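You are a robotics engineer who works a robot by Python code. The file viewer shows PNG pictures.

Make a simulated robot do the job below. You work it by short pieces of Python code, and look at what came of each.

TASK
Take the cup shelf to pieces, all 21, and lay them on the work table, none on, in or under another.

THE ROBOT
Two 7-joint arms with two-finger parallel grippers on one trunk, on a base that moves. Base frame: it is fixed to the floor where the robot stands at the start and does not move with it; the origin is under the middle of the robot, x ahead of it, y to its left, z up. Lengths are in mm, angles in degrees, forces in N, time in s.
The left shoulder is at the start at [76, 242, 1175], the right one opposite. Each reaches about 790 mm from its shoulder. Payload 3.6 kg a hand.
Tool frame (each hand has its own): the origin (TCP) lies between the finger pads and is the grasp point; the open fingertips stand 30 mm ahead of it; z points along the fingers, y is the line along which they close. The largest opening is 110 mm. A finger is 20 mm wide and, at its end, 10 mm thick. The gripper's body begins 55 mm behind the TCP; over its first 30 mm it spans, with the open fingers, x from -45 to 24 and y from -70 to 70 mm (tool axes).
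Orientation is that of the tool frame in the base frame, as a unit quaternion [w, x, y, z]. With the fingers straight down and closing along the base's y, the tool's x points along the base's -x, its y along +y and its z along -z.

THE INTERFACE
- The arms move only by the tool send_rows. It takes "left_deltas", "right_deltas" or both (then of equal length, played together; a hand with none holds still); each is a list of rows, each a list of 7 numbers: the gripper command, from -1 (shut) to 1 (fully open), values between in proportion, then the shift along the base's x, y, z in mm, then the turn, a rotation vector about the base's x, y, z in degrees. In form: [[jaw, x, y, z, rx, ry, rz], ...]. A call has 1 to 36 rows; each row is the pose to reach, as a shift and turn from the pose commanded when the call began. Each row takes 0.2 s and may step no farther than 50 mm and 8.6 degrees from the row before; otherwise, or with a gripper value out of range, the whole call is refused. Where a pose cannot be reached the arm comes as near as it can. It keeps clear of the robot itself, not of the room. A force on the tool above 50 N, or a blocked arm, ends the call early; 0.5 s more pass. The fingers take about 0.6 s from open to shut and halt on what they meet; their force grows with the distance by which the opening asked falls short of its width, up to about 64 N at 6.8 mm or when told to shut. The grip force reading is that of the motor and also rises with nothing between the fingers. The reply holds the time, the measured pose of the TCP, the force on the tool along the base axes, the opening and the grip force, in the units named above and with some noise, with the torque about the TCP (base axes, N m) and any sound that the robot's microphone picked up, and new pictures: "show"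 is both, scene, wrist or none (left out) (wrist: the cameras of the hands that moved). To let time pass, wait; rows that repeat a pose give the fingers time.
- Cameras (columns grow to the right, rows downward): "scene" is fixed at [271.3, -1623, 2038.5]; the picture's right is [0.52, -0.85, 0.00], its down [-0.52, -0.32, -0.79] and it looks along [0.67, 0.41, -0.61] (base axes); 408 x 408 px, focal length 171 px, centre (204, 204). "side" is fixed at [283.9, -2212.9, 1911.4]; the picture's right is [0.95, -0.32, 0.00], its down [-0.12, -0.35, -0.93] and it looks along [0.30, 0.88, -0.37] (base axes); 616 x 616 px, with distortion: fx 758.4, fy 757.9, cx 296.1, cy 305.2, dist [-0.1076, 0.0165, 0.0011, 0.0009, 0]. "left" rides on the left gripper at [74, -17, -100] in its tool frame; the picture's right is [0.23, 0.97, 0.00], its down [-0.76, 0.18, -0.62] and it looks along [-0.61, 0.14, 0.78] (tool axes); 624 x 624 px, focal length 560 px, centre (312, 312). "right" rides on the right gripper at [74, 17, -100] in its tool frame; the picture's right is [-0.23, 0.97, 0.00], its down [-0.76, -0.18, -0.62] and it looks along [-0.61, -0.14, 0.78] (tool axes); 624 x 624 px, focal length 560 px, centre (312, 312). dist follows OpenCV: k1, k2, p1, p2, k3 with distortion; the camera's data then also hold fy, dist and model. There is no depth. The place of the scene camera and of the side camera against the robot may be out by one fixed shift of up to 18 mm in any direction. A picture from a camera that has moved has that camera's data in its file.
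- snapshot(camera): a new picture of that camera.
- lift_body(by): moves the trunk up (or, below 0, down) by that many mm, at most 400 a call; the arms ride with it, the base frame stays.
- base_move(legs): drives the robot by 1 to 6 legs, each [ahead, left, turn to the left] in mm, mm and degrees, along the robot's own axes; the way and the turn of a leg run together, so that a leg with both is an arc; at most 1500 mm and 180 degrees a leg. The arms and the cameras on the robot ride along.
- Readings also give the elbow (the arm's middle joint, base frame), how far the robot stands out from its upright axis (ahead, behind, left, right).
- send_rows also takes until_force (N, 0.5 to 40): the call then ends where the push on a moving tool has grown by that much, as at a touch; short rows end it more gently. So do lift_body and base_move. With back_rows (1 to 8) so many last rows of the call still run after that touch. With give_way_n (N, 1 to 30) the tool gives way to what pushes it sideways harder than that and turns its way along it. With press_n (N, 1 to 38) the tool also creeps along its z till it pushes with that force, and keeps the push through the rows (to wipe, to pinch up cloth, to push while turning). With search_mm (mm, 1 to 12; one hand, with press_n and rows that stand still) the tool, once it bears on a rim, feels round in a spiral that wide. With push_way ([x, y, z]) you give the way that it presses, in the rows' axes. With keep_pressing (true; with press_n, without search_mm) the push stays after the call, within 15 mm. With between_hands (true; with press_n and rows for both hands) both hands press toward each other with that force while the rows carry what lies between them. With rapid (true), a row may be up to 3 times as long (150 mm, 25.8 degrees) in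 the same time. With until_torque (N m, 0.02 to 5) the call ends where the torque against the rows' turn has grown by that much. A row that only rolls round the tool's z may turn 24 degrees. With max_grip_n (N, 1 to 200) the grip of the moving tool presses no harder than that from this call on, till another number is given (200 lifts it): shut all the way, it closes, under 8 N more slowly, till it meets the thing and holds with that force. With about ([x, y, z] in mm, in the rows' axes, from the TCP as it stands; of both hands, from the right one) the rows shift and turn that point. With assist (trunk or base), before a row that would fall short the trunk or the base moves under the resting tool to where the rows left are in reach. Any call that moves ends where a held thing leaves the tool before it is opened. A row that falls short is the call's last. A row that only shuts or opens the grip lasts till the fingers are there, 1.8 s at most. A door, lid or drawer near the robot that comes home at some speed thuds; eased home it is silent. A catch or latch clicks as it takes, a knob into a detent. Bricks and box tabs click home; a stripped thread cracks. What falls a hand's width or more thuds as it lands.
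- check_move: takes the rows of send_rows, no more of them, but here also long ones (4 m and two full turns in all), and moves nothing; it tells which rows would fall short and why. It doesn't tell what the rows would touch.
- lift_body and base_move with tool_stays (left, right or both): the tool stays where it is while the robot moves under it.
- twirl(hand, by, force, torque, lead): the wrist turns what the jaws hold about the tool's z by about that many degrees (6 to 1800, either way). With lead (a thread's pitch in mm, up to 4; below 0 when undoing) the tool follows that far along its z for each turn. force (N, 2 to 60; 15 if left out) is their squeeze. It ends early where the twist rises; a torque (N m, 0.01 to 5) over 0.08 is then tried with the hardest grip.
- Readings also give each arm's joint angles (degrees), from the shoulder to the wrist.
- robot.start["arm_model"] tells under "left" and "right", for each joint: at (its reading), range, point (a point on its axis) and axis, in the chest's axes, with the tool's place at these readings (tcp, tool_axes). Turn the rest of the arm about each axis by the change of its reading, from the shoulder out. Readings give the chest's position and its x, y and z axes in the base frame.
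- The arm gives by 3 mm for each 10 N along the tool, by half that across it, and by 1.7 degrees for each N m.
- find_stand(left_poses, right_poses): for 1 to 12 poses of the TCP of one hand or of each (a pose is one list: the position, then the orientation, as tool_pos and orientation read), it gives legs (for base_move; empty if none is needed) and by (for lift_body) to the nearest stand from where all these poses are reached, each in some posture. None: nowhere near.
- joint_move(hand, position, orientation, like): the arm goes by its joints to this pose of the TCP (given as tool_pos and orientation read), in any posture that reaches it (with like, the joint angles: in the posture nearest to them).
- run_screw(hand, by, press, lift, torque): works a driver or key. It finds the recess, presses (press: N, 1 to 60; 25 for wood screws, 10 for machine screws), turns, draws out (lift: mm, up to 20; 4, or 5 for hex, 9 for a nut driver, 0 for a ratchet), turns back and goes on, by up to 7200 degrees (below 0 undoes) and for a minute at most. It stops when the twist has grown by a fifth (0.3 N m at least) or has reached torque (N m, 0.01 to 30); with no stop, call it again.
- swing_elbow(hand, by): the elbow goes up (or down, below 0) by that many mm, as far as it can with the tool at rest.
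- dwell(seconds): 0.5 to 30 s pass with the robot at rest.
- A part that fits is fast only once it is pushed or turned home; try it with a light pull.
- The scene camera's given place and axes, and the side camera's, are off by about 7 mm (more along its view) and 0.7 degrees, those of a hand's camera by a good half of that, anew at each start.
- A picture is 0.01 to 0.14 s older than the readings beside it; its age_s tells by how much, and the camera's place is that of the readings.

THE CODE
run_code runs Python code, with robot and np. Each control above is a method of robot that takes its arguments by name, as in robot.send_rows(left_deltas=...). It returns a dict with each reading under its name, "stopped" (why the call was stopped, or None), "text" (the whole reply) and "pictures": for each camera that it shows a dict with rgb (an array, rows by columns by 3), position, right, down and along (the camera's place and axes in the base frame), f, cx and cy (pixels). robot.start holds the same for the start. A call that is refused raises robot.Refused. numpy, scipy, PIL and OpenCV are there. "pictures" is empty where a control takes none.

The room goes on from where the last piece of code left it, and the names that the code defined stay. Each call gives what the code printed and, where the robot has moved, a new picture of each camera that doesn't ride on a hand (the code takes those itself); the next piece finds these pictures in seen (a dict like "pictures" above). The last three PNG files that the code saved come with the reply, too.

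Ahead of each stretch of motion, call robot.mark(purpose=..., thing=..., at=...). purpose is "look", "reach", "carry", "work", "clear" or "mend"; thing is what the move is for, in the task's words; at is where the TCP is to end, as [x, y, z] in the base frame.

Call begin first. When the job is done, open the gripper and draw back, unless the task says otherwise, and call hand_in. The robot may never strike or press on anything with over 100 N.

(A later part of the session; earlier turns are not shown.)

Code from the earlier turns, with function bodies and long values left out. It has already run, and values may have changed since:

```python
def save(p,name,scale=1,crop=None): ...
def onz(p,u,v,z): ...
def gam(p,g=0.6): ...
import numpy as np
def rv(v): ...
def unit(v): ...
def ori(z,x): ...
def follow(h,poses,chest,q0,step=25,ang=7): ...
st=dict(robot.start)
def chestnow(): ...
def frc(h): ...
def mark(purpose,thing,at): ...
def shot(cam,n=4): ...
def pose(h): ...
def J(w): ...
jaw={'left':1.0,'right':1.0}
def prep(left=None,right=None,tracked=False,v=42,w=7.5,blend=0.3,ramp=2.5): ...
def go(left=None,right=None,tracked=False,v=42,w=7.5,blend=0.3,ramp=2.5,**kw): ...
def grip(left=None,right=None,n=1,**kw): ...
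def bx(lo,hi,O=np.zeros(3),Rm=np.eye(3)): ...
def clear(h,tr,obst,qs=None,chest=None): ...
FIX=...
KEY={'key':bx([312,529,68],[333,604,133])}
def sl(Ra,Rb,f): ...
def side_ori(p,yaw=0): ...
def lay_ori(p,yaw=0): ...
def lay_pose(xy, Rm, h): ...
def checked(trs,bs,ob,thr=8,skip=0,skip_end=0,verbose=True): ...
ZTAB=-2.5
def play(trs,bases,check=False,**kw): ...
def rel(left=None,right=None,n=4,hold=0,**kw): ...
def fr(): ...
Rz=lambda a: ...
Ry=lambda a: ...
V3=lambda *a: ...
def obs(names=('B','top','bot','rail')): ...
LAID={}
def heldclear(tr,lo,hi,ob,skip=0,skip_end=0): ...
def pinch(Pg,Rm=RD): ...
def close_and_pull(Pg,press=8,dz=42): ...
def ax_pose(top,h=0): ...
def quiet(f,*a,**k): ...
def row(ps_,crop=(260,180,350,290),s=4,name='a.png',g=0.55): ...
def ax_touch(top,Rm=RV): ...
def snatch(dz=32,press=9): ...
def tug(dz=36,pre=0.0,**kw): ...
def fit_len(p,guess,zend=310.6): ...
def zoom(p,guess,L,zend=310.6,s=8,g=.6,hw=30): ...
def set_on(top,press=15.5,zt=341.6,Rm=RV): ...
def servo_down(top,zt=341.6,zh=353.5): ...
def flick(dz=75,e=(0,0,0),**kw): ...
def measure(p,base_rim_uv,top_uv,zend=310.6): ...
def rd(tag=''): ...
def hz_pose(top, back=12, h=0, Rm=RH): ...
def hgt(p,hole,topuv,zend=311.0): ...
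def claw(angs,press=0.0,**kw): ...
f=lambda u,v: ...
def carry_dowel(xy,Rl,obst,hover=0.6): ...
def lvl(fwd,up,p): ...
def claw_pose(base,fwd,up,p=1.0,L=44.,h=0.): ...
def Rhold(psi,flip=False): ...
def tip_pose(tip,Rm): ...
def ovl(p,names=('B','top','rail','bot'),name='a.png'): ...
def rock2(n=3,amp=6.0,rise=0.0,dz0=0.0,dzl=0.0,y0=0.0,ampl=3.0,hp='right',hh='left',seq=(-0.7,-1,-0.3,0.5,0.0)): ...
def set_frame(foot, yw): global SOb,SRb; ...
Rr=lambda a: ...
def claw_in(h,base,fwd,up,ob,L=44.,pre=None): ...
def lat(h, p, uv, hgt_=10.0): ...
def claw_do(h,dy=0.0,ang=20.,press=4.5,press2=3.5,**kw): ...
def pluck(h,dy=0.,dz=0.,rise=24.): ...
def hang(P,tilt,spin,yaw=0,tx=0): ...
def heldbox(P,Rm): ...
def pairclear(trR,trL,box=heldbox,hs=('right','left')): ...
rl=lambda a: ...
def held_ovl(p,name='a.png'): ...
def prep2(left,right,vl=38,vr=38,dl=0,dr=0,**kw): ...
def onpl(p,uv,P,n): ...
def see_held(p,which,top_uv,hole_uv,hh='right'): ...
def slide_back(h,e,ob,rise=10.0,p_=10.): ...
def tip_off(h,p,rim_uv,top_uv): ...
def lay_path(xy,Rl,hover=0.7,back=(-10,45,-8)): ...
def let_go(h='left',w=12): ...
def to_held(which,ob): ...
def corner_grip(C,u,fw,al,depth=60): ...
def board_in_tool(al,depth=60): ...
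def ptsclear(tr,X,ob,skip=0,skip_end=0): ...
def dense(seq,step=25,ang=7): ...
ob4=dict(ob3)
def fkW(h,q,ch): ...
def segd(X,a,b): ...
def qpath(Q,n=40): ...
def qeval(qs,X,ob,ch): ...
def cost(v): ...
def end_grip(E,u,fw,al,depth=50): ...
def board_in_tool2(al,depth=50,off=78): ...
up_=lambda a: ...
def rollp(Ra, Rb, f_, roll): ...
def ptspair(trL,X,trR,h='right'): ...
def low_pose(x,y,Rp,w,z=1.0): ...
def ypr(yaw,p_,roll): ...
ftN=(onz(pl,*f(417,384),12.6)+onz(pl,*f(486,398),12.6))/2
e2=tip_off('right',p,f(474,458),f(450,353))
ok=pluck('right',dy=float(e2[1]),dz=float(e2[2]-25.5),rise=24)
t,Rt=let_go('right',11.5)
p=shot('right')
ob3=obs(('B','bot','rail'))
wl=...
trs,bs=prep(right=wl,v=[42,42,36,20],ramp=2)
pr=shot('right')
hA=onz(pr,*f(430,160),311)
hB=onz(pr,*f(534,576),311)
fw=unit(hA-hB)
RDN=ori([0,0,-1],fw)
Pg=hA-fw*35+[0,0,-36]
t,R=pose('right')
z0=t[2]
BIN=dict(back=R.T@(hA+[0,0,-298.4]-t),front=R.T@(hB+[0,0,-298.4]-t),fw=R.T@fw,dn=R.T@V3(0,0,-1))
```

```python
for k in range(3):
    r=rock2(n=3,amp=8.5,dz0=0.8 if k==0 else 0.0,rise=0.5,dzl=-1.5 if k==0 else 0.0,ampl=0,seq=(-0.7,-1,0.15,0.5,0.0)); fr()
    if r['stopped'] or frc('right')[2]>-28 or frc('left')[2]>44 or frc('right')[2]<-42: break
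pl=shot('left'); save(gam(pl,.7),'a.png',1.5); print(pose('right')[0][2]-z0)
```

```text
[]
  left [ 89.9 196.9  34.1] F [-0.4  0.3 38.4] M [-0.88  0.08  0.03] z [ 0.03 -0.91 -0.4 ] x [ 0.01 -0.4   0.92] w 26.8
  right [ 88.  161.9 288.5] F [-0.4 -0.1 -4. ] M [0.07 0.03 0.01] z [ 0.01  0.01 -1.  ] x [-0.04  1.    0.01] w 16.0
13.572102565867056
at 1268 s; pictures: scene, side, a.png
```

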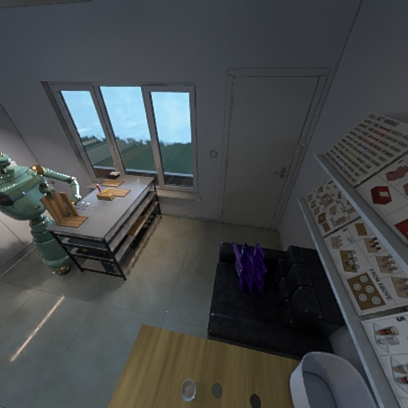

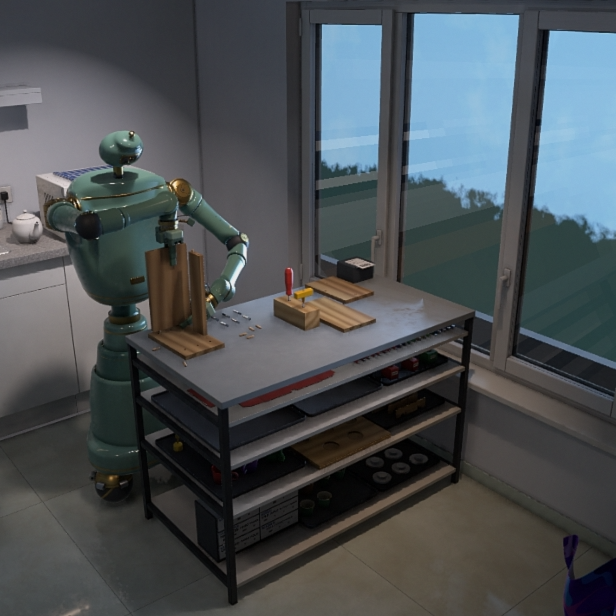

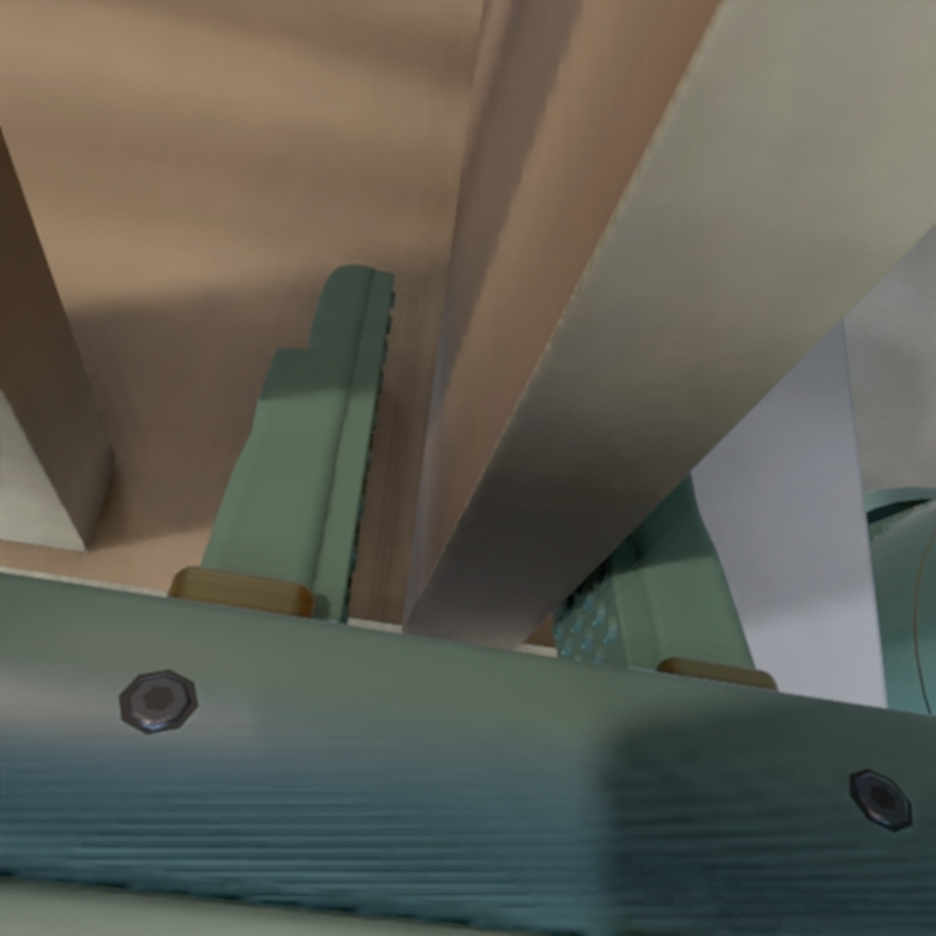

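```python
t,R=pose('left'); mark('clear','side panel',t+[0,10,10])
r=quiet(rel,left=[0,4,18],right=[0,-6,25],n=3); fr()
pl=shot('left'); 
set_frame(V3(264.6,222.0,0),2.0); ovl(pl,('B','rail'))
ch=chestnow(); qR=np.array(st['right_joint angles']); qL=np.array(st['left_joint angles']); ob3=obs(('B','rail'))
def heldbox(P,Rm): return (P+Rm@V3(-16.5,0,112),Rm,V3(78,8,150))
for P,tilt,tx in(((55,55,440),0,20),((70,85,440),0,20),((85,110,445),0,20)):
    P0,R0=hang(P,tilt,0,0,tx); tR,RR_=pose('right')
    seq=[(P0,R0)]+[(P0-R0[:,0]*33*a/180,R0@Rz(a)) for a in(60,120,179.5)]
    tr=dense([(tR,RR_)]+seq); qs,w,e_=follow('right',[x[:2] for x in tr],ch,qR); print(P,'R',round(w),round(e_,1),qs[-1].round(0),heldclear(tr,(-95,-8,-36),(62,8,272),{**ob3,'torso':ob4['torso']}))
    base=P0+R0@BIN['back']; ps_=[claw_pose(base,-R0[:,0],R0[:,2],p_) for p_ in(1,24)]
    t,R=pose('left'); qs,w,e_=follow('left',[(t+[0,60,110],Ry(90)@side_ori(20))]+ps_,ch,qL); print('   L',base.round(0),round(w),round(e_,1),qs[-1].round(0),clear('left',[(a,b,-.8) for a,b in ps_],ob3,[qs[-2],qs[-1]],ch)[:3])
```

```text
left [ 89.  205.5  37.3] F [-0.5  0.6 -0.4] M [-0.   -0.01  0.02] z [ 0.03 -0.9  -0.44] x [ 0.02 -0.44  0.9 ] w 26.8
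  right [ 89.3 155.2 313. ] F [-0.7  0.6 -5.5] M [ 0.11 -0.03 -0.02] z [ 0.    0.01 -1.  ] x [-0.04  1.    0.01] w 16.0
(55, 55, 440) R 21 0.0 [120.  45. -77. 123. -89. 101. 142.] [('B', (42.8, 0)), ('rail', (45.0, 13)), ('table', (55.6, 0)), ('torso', (69.7, 20))]
   L [ 54. 178. 207.] 17 0.0 [ 34.  49. -66. 115. -33.  37.  57.] [(('body', 'rail'), 18.5, 0)]
(70, 85, 440) R 25 0.0 [120.  39. -80. 119. -89.  99. 144.] [('rail', (17.8, 14)), ('B', (45.2, 0)), ('table', (58.0, 0))]
   L [ 69. 208. 207.] 20 0.0 [ 36.  53. -66. 112. -30.  44.  53.] [(('body', 'rail'), 27.8, 0), (('finger', 'rail'), 53.0, 1), (('cam', 'screws'), 57.3, 1)]
(85, 110, 445) R 28 0.0 [121.  34. -82. 113. -89.  97. 144.] [('rail', (-2.3, 15)), ('B', (46.0, 0)), ('table', (58.8, 0))]
   L [ 84. 233. 212.] 22 0.0 [ 37.  55. -66. 109. -29.  49.  51.] [(('finger', 'rail'), 38.0, 1), (('body', 'rail'), 52.1, 0)]
at 1270 s; pictures: scene, side, a.png
```

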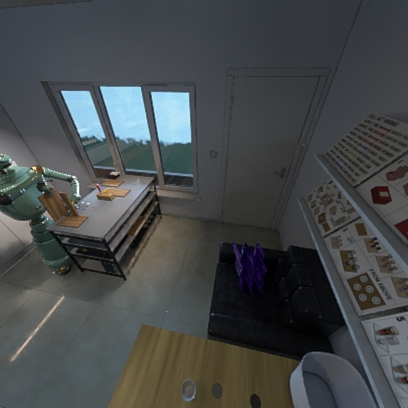

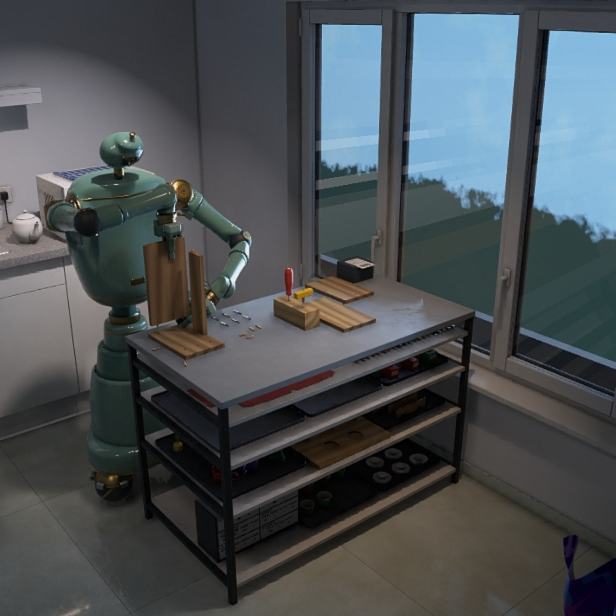

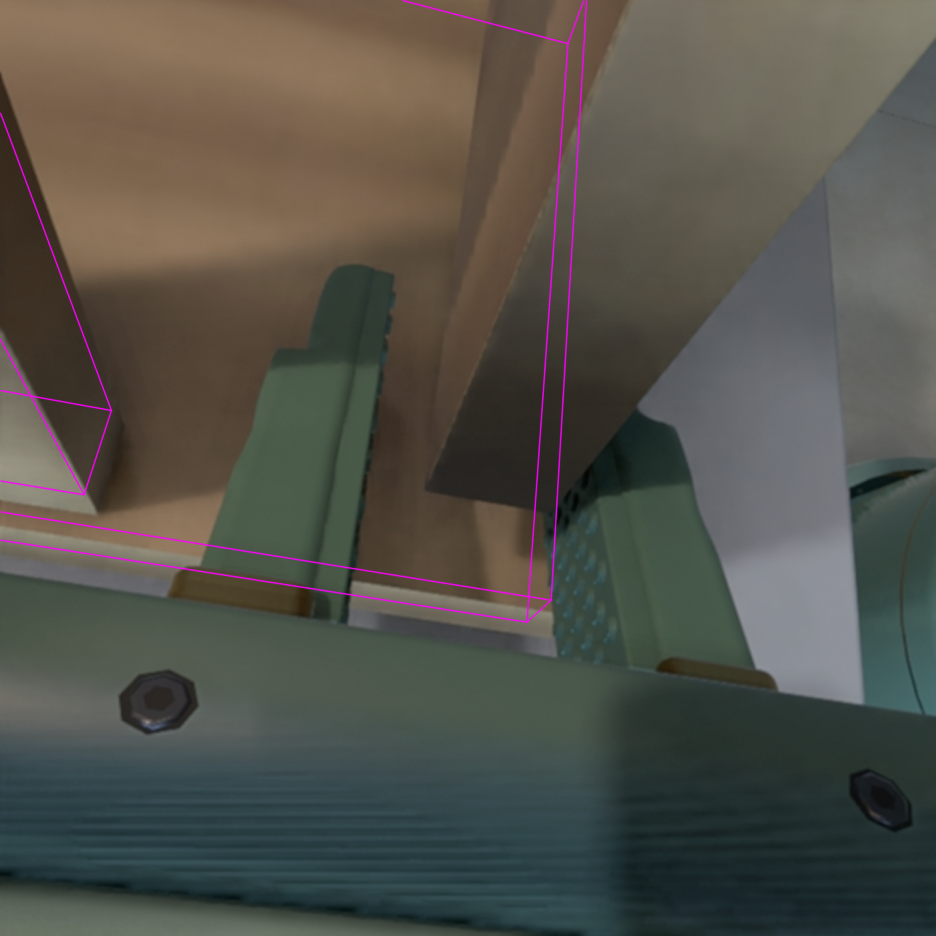

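```python
import inspect
names=['prep','prep2','play','go','checked','hang','see_held','claw_in','claw_pose','tip_pose','lat','claw_do','slide_back','tip_off','pluck','lay_path','lay_pose','lay_ori','let_go','to_held','held_ovl','side_ori','lvl','ypr','low_pose','rel','grip','quiet','rock2','shot','ovl','obs','heldclear','pairclear','clear','poseB','ik','follow','show','branches','end_grip','corner_grip','board_in_tool2','boards','set_frame','mark','cur','pose','frc','save','draw','edges','onz','onpl','proj','ori','jaw','J','dense','ptsclear','ptspair','bx','rollp','sl','f','upd','fr']
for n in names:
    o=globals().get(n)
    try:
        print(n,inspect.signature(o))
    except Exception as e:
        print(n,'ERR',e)
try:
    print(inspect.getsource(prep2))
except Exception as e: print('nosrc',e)
```

```text
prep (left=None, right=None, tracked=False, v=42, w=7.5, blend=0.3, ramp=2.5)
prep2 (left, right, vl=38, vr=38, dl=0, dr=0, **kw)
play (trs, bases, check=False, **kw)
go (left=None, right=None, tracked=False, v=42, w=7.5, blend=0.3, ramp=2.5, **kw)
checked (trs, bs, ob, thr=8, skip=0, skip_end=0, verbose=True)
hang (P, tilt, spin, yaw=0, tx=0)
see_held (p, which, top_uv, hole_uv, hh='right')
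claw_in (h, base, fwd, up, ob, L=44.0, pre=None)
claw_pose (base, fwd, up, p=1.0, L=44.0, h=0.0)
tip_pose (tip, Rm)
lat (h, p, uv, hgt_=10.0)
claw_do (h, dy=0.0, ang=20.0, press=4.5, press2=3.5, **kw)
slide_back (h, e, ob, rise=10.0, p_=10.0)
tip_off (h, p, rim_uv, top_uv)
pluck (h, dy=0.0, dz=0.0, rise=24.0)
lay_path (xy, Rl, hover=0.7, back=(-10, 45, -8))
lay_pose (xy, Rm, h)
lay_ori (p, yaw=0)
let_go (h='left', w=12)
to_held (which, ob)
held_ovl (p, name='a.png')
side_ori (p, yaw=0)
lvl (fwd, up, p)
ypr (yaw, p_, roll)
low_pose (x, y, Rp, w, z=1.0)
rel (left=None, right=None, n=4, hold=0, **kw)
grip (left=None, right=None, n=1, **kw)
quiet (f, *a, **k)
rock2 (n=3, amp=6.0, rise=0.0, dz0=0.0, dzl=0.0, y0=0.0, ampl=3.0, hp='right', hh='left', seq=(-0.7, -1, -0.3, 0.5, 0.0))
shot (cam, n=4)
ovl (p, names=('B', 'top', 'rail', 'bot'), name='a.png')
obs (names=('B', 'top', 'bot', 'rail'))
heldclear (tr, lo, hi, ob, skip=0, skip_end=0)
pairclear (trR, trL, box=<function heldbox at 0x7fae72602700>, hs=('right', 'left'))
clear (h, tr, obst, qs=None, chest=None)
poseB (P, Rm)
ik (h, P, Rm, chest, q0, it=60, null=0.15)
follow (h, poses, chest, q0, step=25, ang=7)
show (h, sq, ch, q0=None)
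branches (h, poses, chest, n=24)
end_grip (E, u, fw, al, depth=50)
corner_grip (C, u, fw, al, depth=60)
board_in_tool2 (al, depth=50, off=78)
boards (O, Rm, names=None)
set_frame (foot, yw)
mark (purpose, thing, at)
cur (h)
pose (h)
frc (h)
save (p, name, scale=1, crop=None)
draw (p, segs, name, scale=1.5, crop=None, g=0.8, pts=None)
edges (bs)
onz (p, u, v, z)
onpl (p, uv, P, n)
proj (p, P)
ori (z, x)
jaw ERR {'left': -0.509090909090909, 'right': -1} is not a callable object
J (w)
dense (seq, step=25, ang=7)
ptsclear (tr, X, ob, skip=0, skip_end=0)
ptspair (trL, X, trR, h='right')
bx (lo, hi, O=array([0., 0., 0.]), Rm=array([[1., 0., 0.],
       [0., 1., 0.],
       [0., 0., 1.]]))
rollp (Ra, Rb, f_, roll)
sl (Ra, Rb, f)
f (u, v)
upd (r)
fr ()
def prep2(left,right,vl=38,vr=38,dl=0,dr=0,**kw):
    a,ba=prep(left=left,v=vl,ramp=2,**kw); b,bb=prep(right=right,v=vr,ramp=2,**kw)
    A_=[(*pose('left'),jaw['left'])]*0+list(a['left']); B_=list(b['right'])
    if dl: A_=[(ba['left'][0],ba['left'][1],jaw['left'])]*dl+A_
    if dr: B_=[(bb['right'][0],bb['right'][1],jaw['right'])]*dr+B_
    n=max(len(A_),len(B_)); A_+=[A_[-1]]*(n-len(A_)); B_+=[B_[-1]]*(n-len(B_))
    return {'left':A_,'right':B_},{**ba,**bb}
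at 1270 s; pictures: none, as the robot has not moved
```

```python
fr(); print(jaw, st['left_joint angles'], st['right_joint angles']); print(BIN, ZTAB, LAID.keys(), FIX.keys(), KEY.keys())
p=shot('side'); save(gam(p,.8),'a.png',1.5)
p=shot('left'); save(gam(p,.7),'b.png',1.3)
p=shot('scene'); save(gam(p,.8),'c.png',2.2)
print(chestnow())
```

```text
left [ 89.  205.5  37.3] F [-0.5  0.6 -0.4] M [-0.   -0.01  0.02] z [ 0.03 -0.9  -0.44] x [ 0.02 -0.44  0.9 ] w 26.8
  right [ 89.3 155.2 313. ] F [-0.7  0.6 -5.5] M [ 0.11 -0.03 -0.02] z [ 0.    0.01 -1.  ] x [-0.04  1.    0.01] w 16.0
{'left': -0.509090909090909, 'right': -1} [33.5, 46.4, -66.0, 102.0, -79.7, 40.1, -89.3] [103.4, 9.1, -82.2, 105.2, -121.4, 118.8, -35.3]
{'back': array([ 35.61,  -0.95, 261.35]), 'front': array([-68.73,  -0.65, 261.25]), 'fw': array([ 1., -0.,  0.]), 'dn': array([-0., -0.,  1.])} -2.5 dict_keys(['A', 'dowels', 'dowelR', 'S1', 'dowelR2']) dict_keys(['table', 'block', 'driver', 'box']) dict_keys(['key'])
Traceback (most recent call last):
  File "code261", line 4, in <module>
    p=shot('scene'); save(gam(p,.8),'c.png',2.2)
  File "code13", line 14, in tool_of
    t,Rm=MNT[p['cam']]; Rt=camR(p)@Rm.T; return p['position']-Rt@t,Rt
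         ~~~^^^^^^^^^^
KeyError: 'scene'
at 1270 s; pictures: a.png, b.png
```

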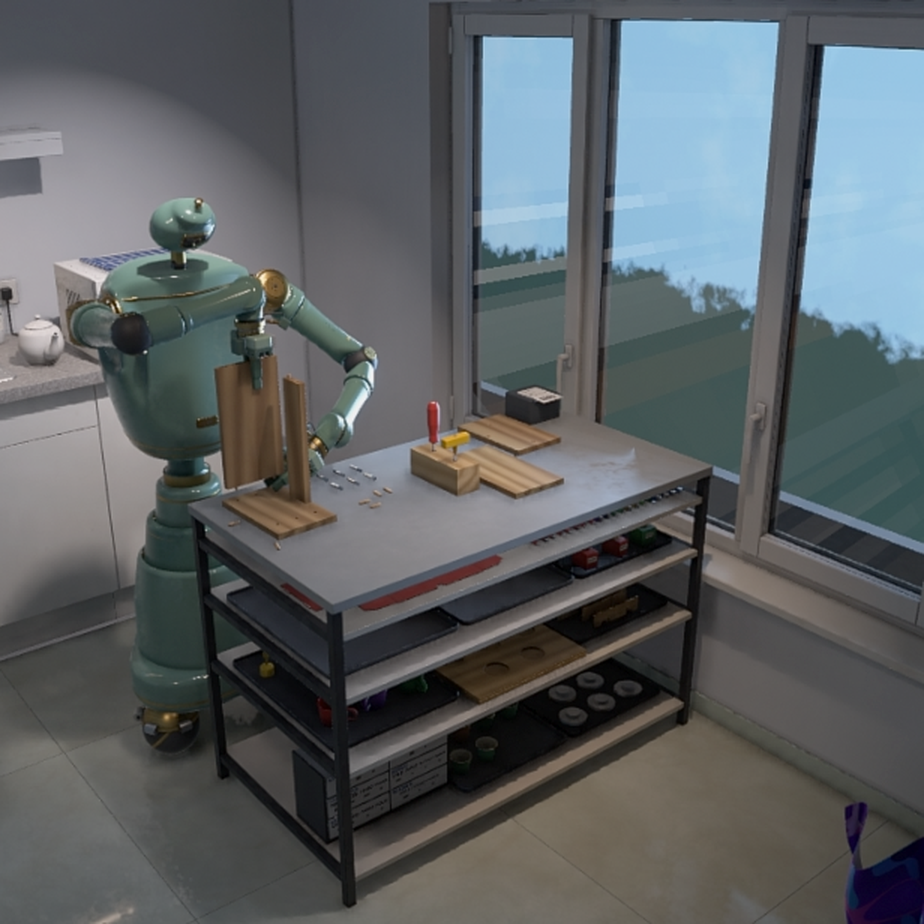

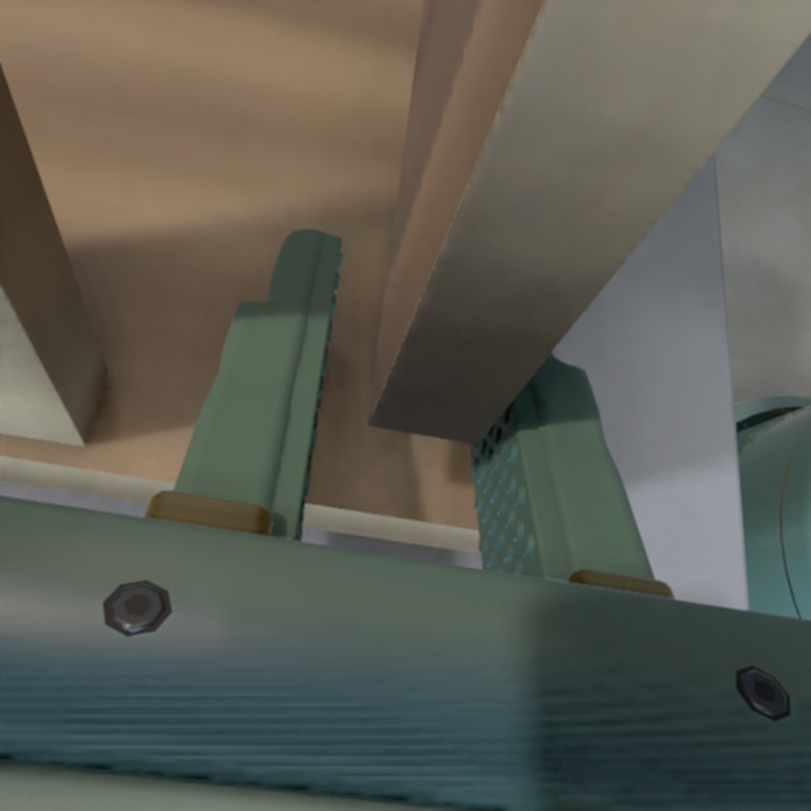

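```python
P0,R0=hang((52,55,440),0,0,0,20)
base=P0+R0@BIN['back']; fwd=-R0[:,0]; dn=R0[:,2]
Pc,Rc_=claw_pose(base,fwd,dn,1.0)
tR,RR_=pose('right'); t,R=pose('left')
rl=lambda a: rv(Rc_[:,2]*a)@Rc_
print(rl(75)[:,0],Pc,Pc-fwd*48+dn*28)
wr=[(tR+[-3,-22,42],RR_),(tR*.45+P0*.55+[0,-8,18],sl(RR_,R0,.4)),(P0,R0)]
for mid,k3 in (((80,262,105),(0,0,0)),((70,275,115),(0,0,0))):
    wl=[(t+[0,28,20],R,J(28)),(V3(*mid),sl(R,rl(75),.75),J(24)),(Pc-fwd*92+dn*36,rl(35),J(22)),(Pc-fwd*48+dn*28,Rc_,J(20))]
    trs,bs=prep2(wl,wr,vr=26,dl=2)
    print(len(trs['left']),checked(trs,bs,{**ob3,'torso':ob4['torso']},thr=8,skip=2),pairclear(trs['right'][3:],trs['left'][3:]),heldclear(trs['right'],(-95,-8,-36),(62,8,272),{**ob3,'torso':ob4['torso']}))
```

```text
[ 0.97  0.08 -0.24] [ 51.05 168.13 191.85] [ 51.05 222.81 181.96]
left 29 margin 18 err 0.0 [ 51.  64. -76. 126. -61.  32.  95.] [(('finger', 'B'), 11.6, 0), (('finger', 'table'), 24.4, 0), (('finger', 'rail'), 27.3, 1), (('body', 'table'), 28.2, 0)]
right 29 margin 23 err 0.0 [121.  39. -77. 121. -88. 100. -33.] []
29 True (31.7, 'finger', 21) [('B', (37.9, 0)), ('rail', (49.9, 0)), ('table', (50.6, 0))]
left 29 margin 18 err 0.0 [ 50.  64. -76. 126. -61.  32.  95.] [(('finger', 'B'), 11.7, 0), (('finger', 'table'), 24.4, 0), (('finger', 'rail'), 27.5, 0), (('body', 'table'), 28.2, 0)]
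right 29 margin 23 err 0.0 [121.  39. -77. 121. -88. 100. -33.] []
29 True (31.7, 'finger', 21) [('B', (37.9, 0)), ('rail', (49.9, 0)), ('table', (50.6, 0))]
at 1270 s; pictures: scene, side
```

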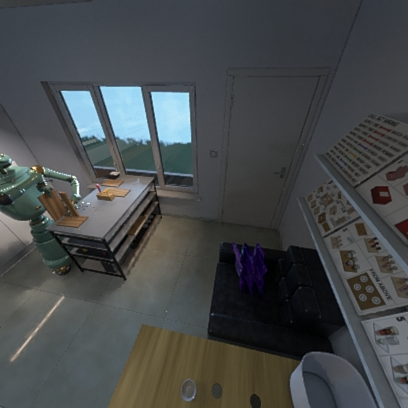

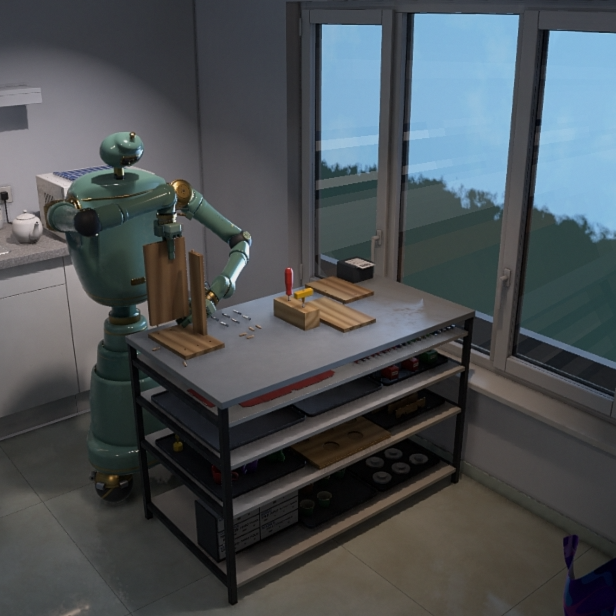

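```python
wl=[(t+[0,28,20],R,J(28)),(V3(76,266,108),sl(R,rl(75),.75),J(24)),(Pc-fwd*92+dn*36,rl(35),J(22)),(Pc-fwd*48+dn*28,Rc_,J(20))]
trs,bs=prep2(wl,wr,vr=26,dl=2)
mark('reach','dowel',Pc)
if checked(trs,bs,ob3,thr=8,skip=2): play(trs,bs)
fr(); pl=shot('left'); held_ovl(pl); save(gam(pl,.7),'b.png',1.5)
pr=shot('right'); ovl(pr,('B','rail'),'c.png')
```

```text
left 29 margin 18 err 0.0 [ 51.  64. -76. 126. -61.  32.  95.] [(('finger', 'B'), 11.6, 0), (('finger', 'table'), 24.4, 0), (('finger', 'rail'), 27.5, 0), (('body', 'table'), 28.2, 0)]
right 29 margin 23 err 0.0 [121.  39. -77. 121. -88. 100. -33.] []
  left [ 51.9 222.7 180.2] F [-0.4 -0.5 -0.5] M [ 0.03 -0.04  0.  ] z [ 0.   -0.94 -0.33] x [ 0.    0.33 -0.94] w 20.6
  right [ 52.1  55.6 439.8] F [ 0.3 -0.  -4.7] M [-0.09  0.    0.  ] z [ 0.    0.34 -0.94] x [-0.    0.94  0.34] w 16.0
at 1277 s; pictures: scene, side, a.png, b.png, c.png
```

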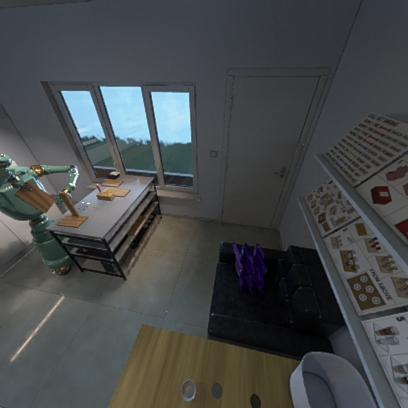

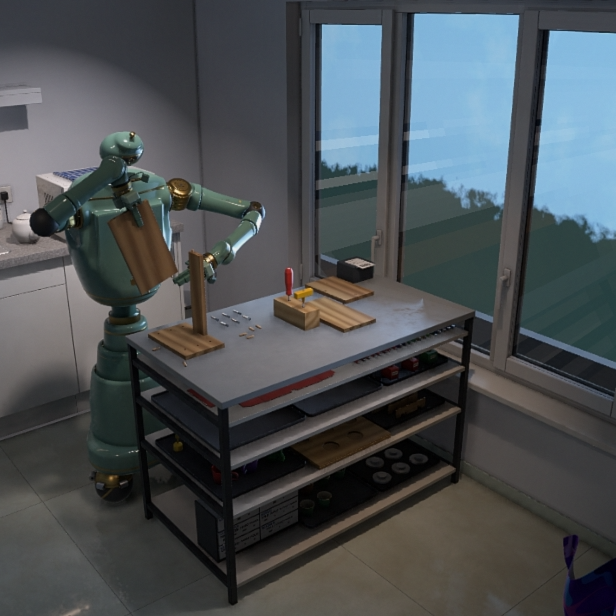

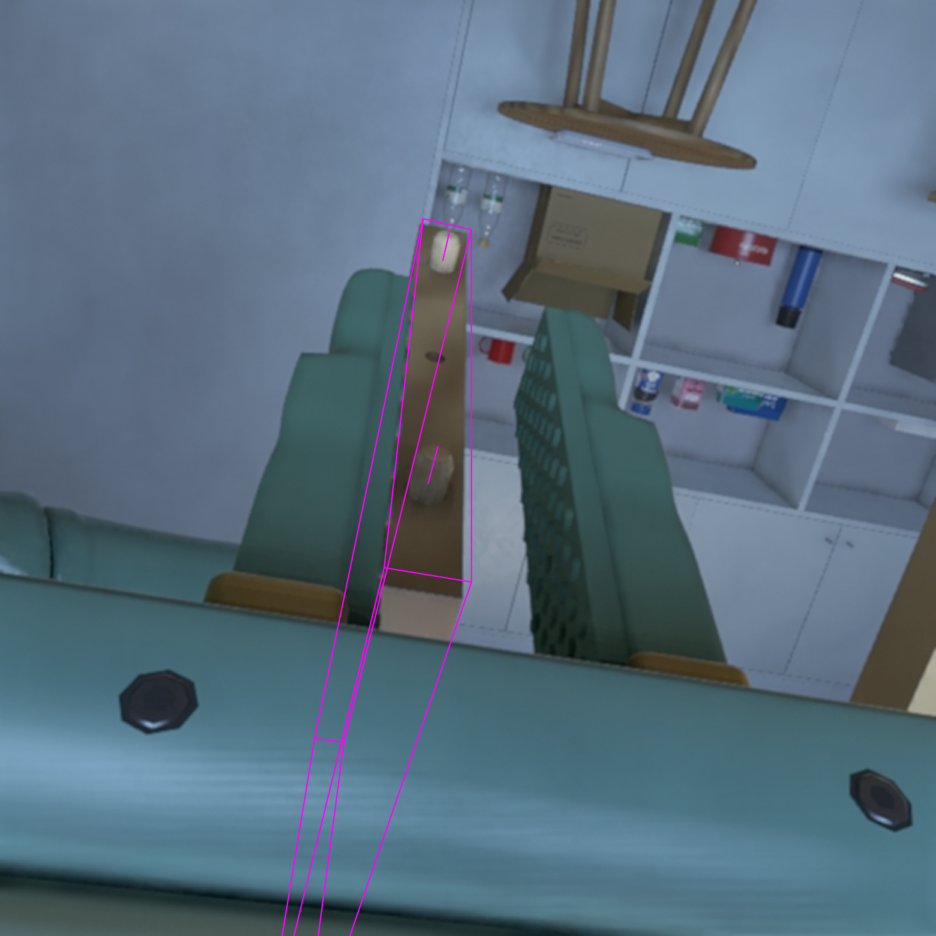

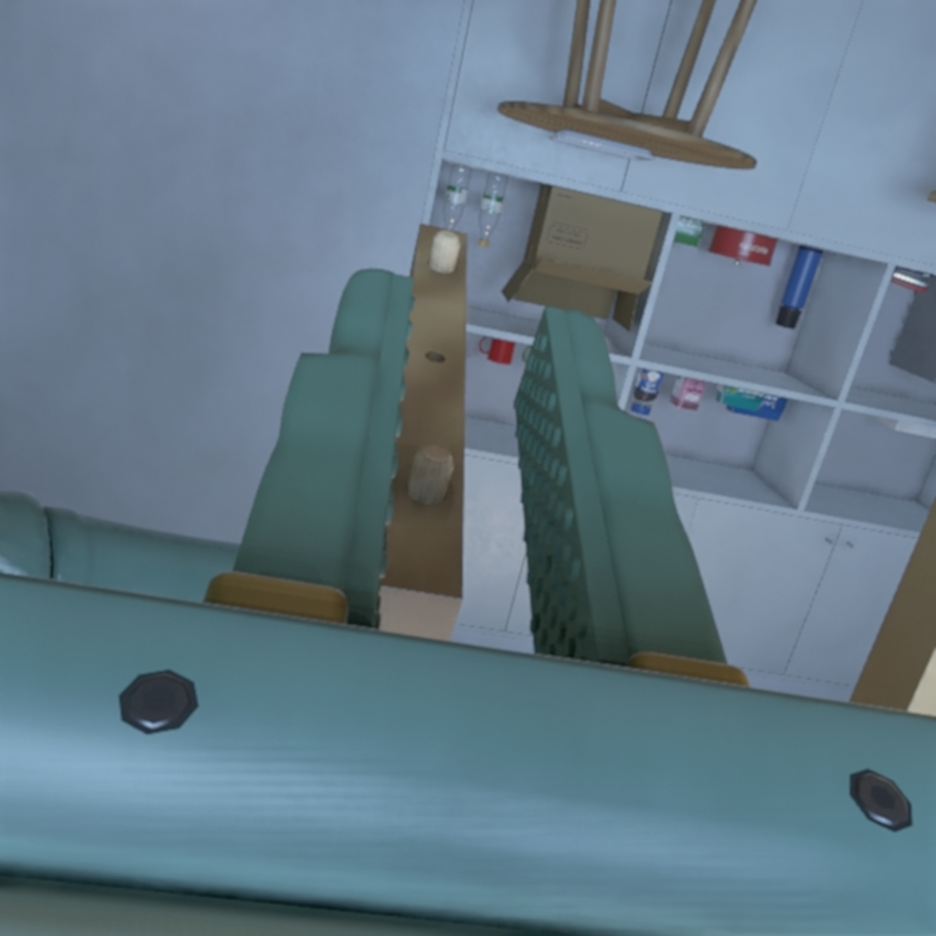

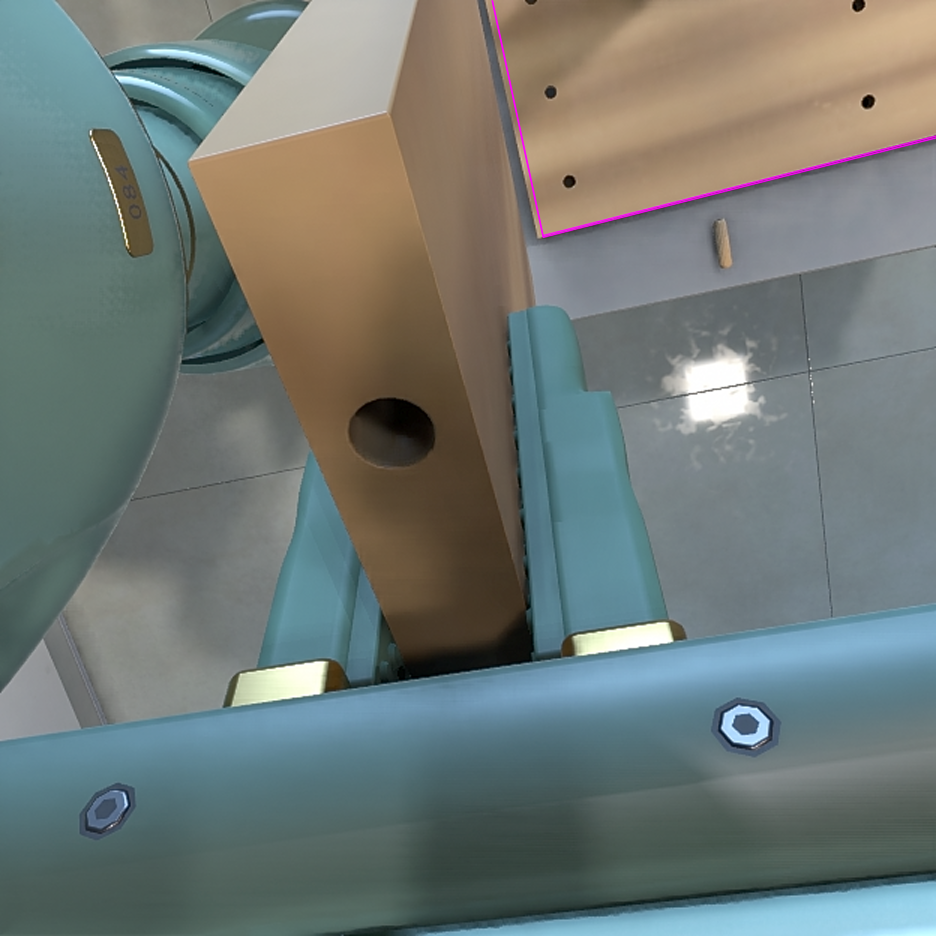

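```python
base,fwd,dn=see_held(pl,'back',f(435,455),f(435,356))
Pc,Rc_=claw_pose(base,fwd,dn)
p=claw_in('left',base,fwd,dn,ob3,pre=[(Pc-fwd*22+dn*21,Rc_,J(20))]); fr()
```

```text
dowel - model [-0.5  2.8  1. ] hole - model [-0.4  2.4  0.8]
left 6 margin 17 err 0.0 [ 67.  56. -95. 127. -60.  18. 106.] [(('body', 'rail'), 20.6, 5)]
touch True err in tool axes [-2.9 -0.5 -0.5] [-0.05  0.44 -0.7 ]
  left [ 52.6 168.7 193.5] F [-0.1  0.4 -0.7] M [ 0.02 -0.02 -0.01] z [ 0.01 -0.95 -0.32] x [ 0.    0.32 -0.95] w 13.6
  right [ 53.2  54.3 440.3] F [ 0.2  0.6 -4.3] M [-0.17  0.01 -0.01] z [ 0.    0.34 -0.94] x [-0.    0.94  0.34] w 16.0
at 1280 s; pictures: scene, side, a.png
```

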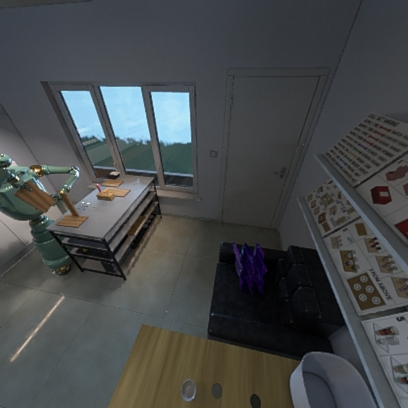

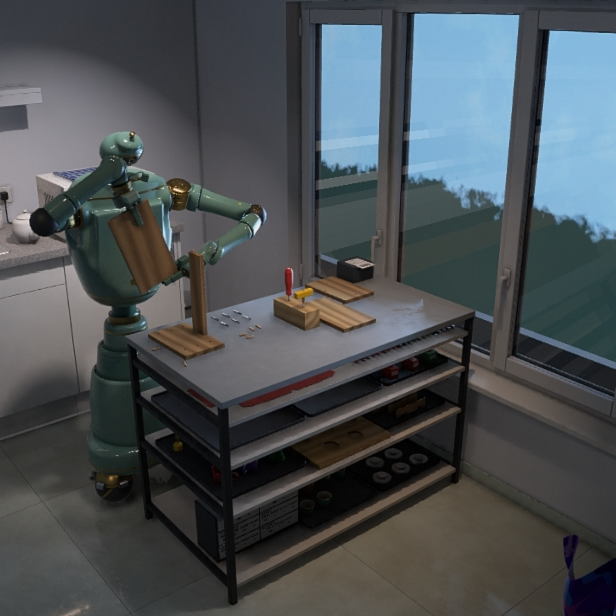

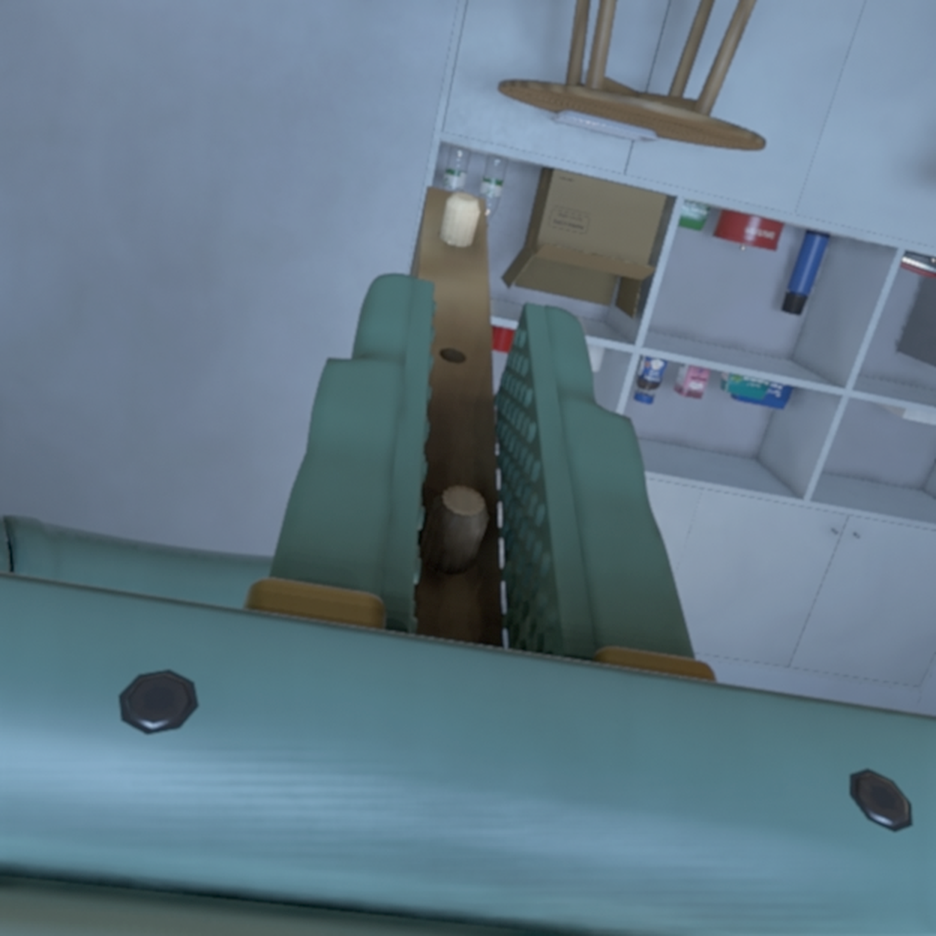

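```python
e=lat('left',p,f(463,501)); print(e)
p=claw_do('left',dy=float(e[1]),ang=22,press=7,press2=7)
```

```text
[ -0.9   -0.36 -11.3 ]
pinch 5.8 [  0.6   6.1 -10.5]
None ['stops so far: 1, the hardest at 53 N']
  left [ 54.  165.8 189.3] F [ -0.3   4.1 -17.6] M [ 1.3  -0.06 -0.12] z [ 0.01 -1.    0.01] x [ 0.01 -0.01 -1.  ] w 5.8
  right [ 53.   52.6 446.6] F [ 0.  -3.4 11.9] M [-0.52  0.03  0.1 ] z [ 0.01  0.33 -0.94] x [-0.01  0.94  0.33] w 16.0
at 1282 s; pictures: scene, side, a.png
```

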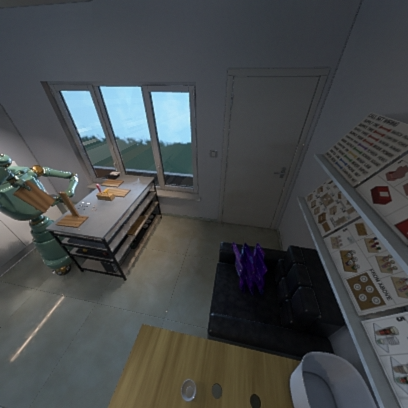

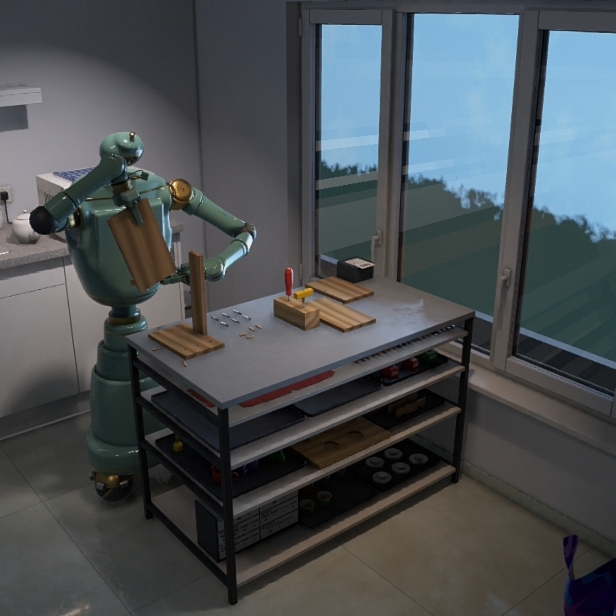

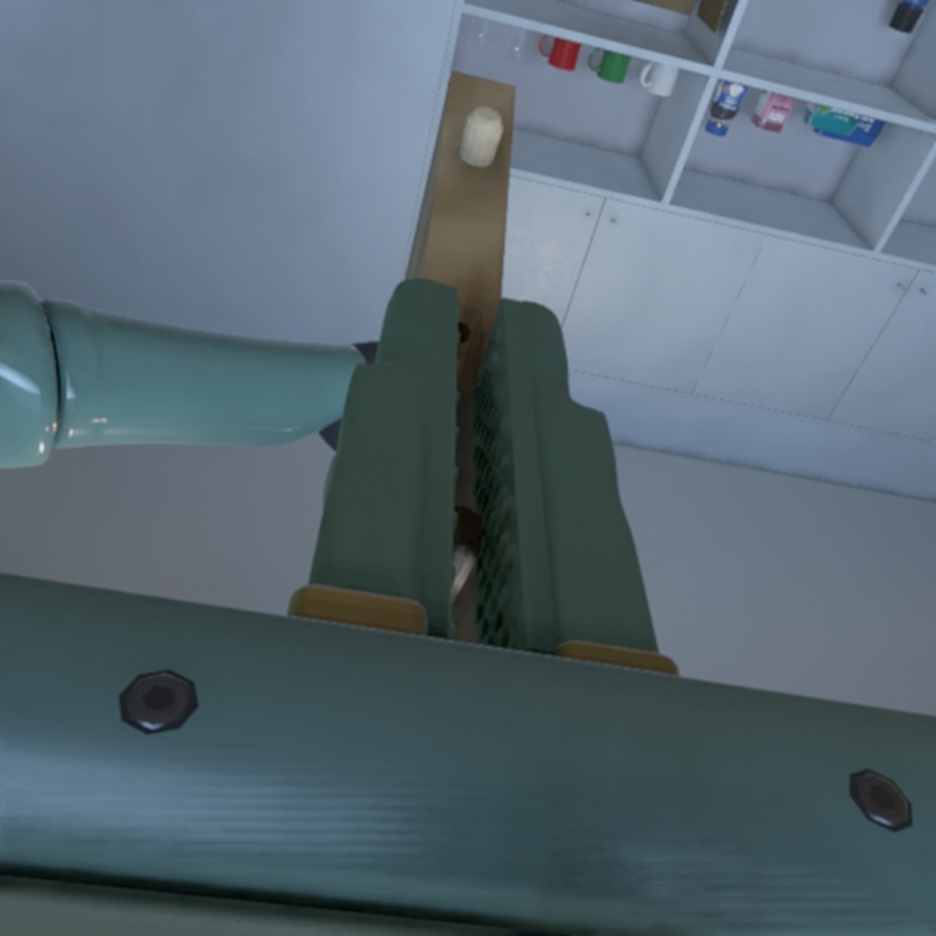

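```python
p=slide_back('left',e,ob3,rise=16); fr()
```

```text
err [ 0.9 -0.4  0.8] [ 0.1 -0.1  0.7]
  left [ 52.2 206.  198.9] F [ 0.1 -0.1  0.7] M [ 0.    0.01 -0.01] z [ 0.   -0.99 -0.17] x [ 0.    0.17 -0.99] w 16.0
  right [ 52.6  55.3 441.2] F [ 0.5 -0.3 -5.8] M [-0.12  0.03  0.  ] z [ 0.    0.34 -0.94] x [-0.    0.94  0.34] w 16.0
at 1285 s; pictures: scene, side, a.png
```

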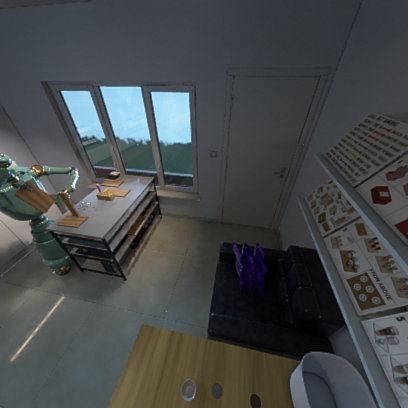

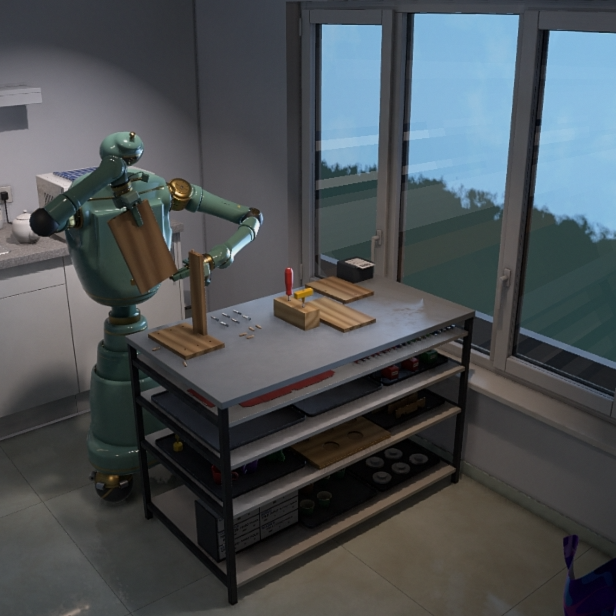

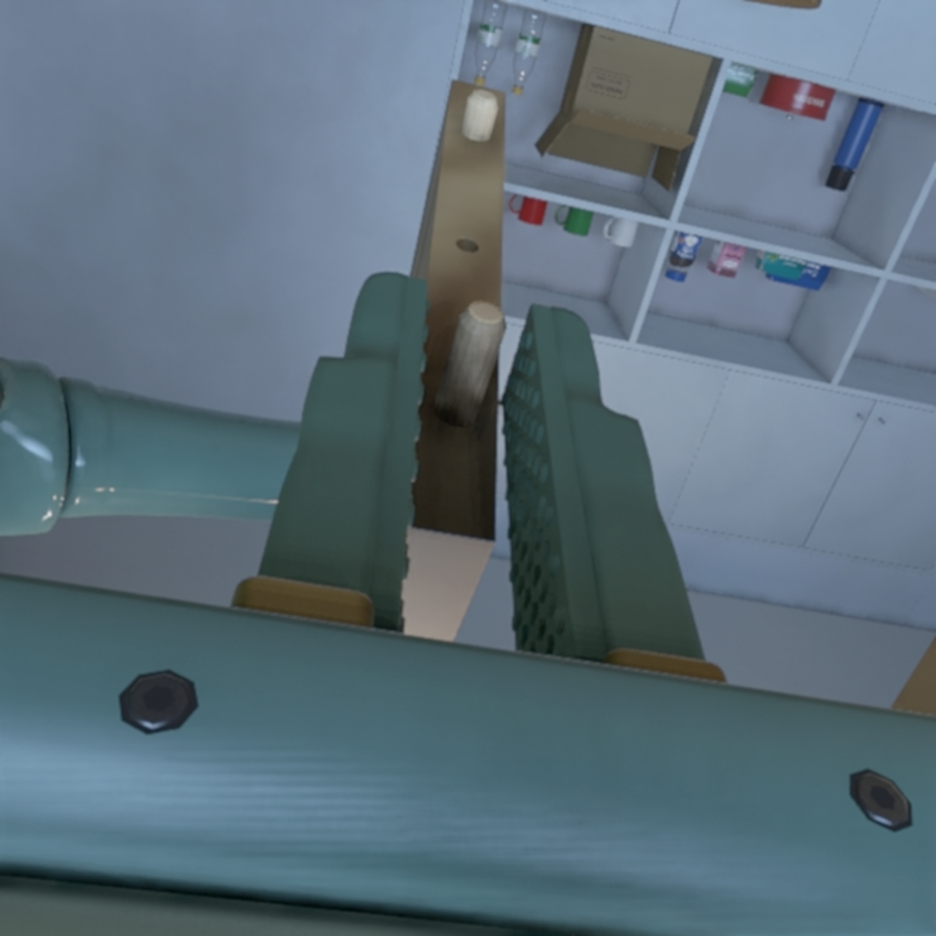

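```python
e2=tip_off('left',p,f(454,427),f(485,313))
ok=pluck('left',dy=float(e2[1]),dz=float(e2[2]-25.5),rise=30); fr()
p=shot('left'); save(gam(p,.7),'a.png',1.5)
```

```text
proud 22.6 2.9 [-0.8  1.  24.9]
pinch 6.0 [ 0.1 -0.5 -0.1]
out None 6.0 [-0.8 -0.2 -0.2]
  left [ 52.8 215.8 170.4] F [-0.8 -0.2 -0.2] M [ 0.   -0.02 -0.02] z [ 0.   -0.99 -0.17] x [ 0.    0.17 -0.99] w 6.0
  right [ 52.9  55.3 441.3] F [ 1.   0.3 -5.5] M [-0.13  0.   -0.04] z [ 0.    0.34 -0.94] x [-0.    0.94  0.34] w 16.0
at 1286 s; pictures: scene, side, a.png
```

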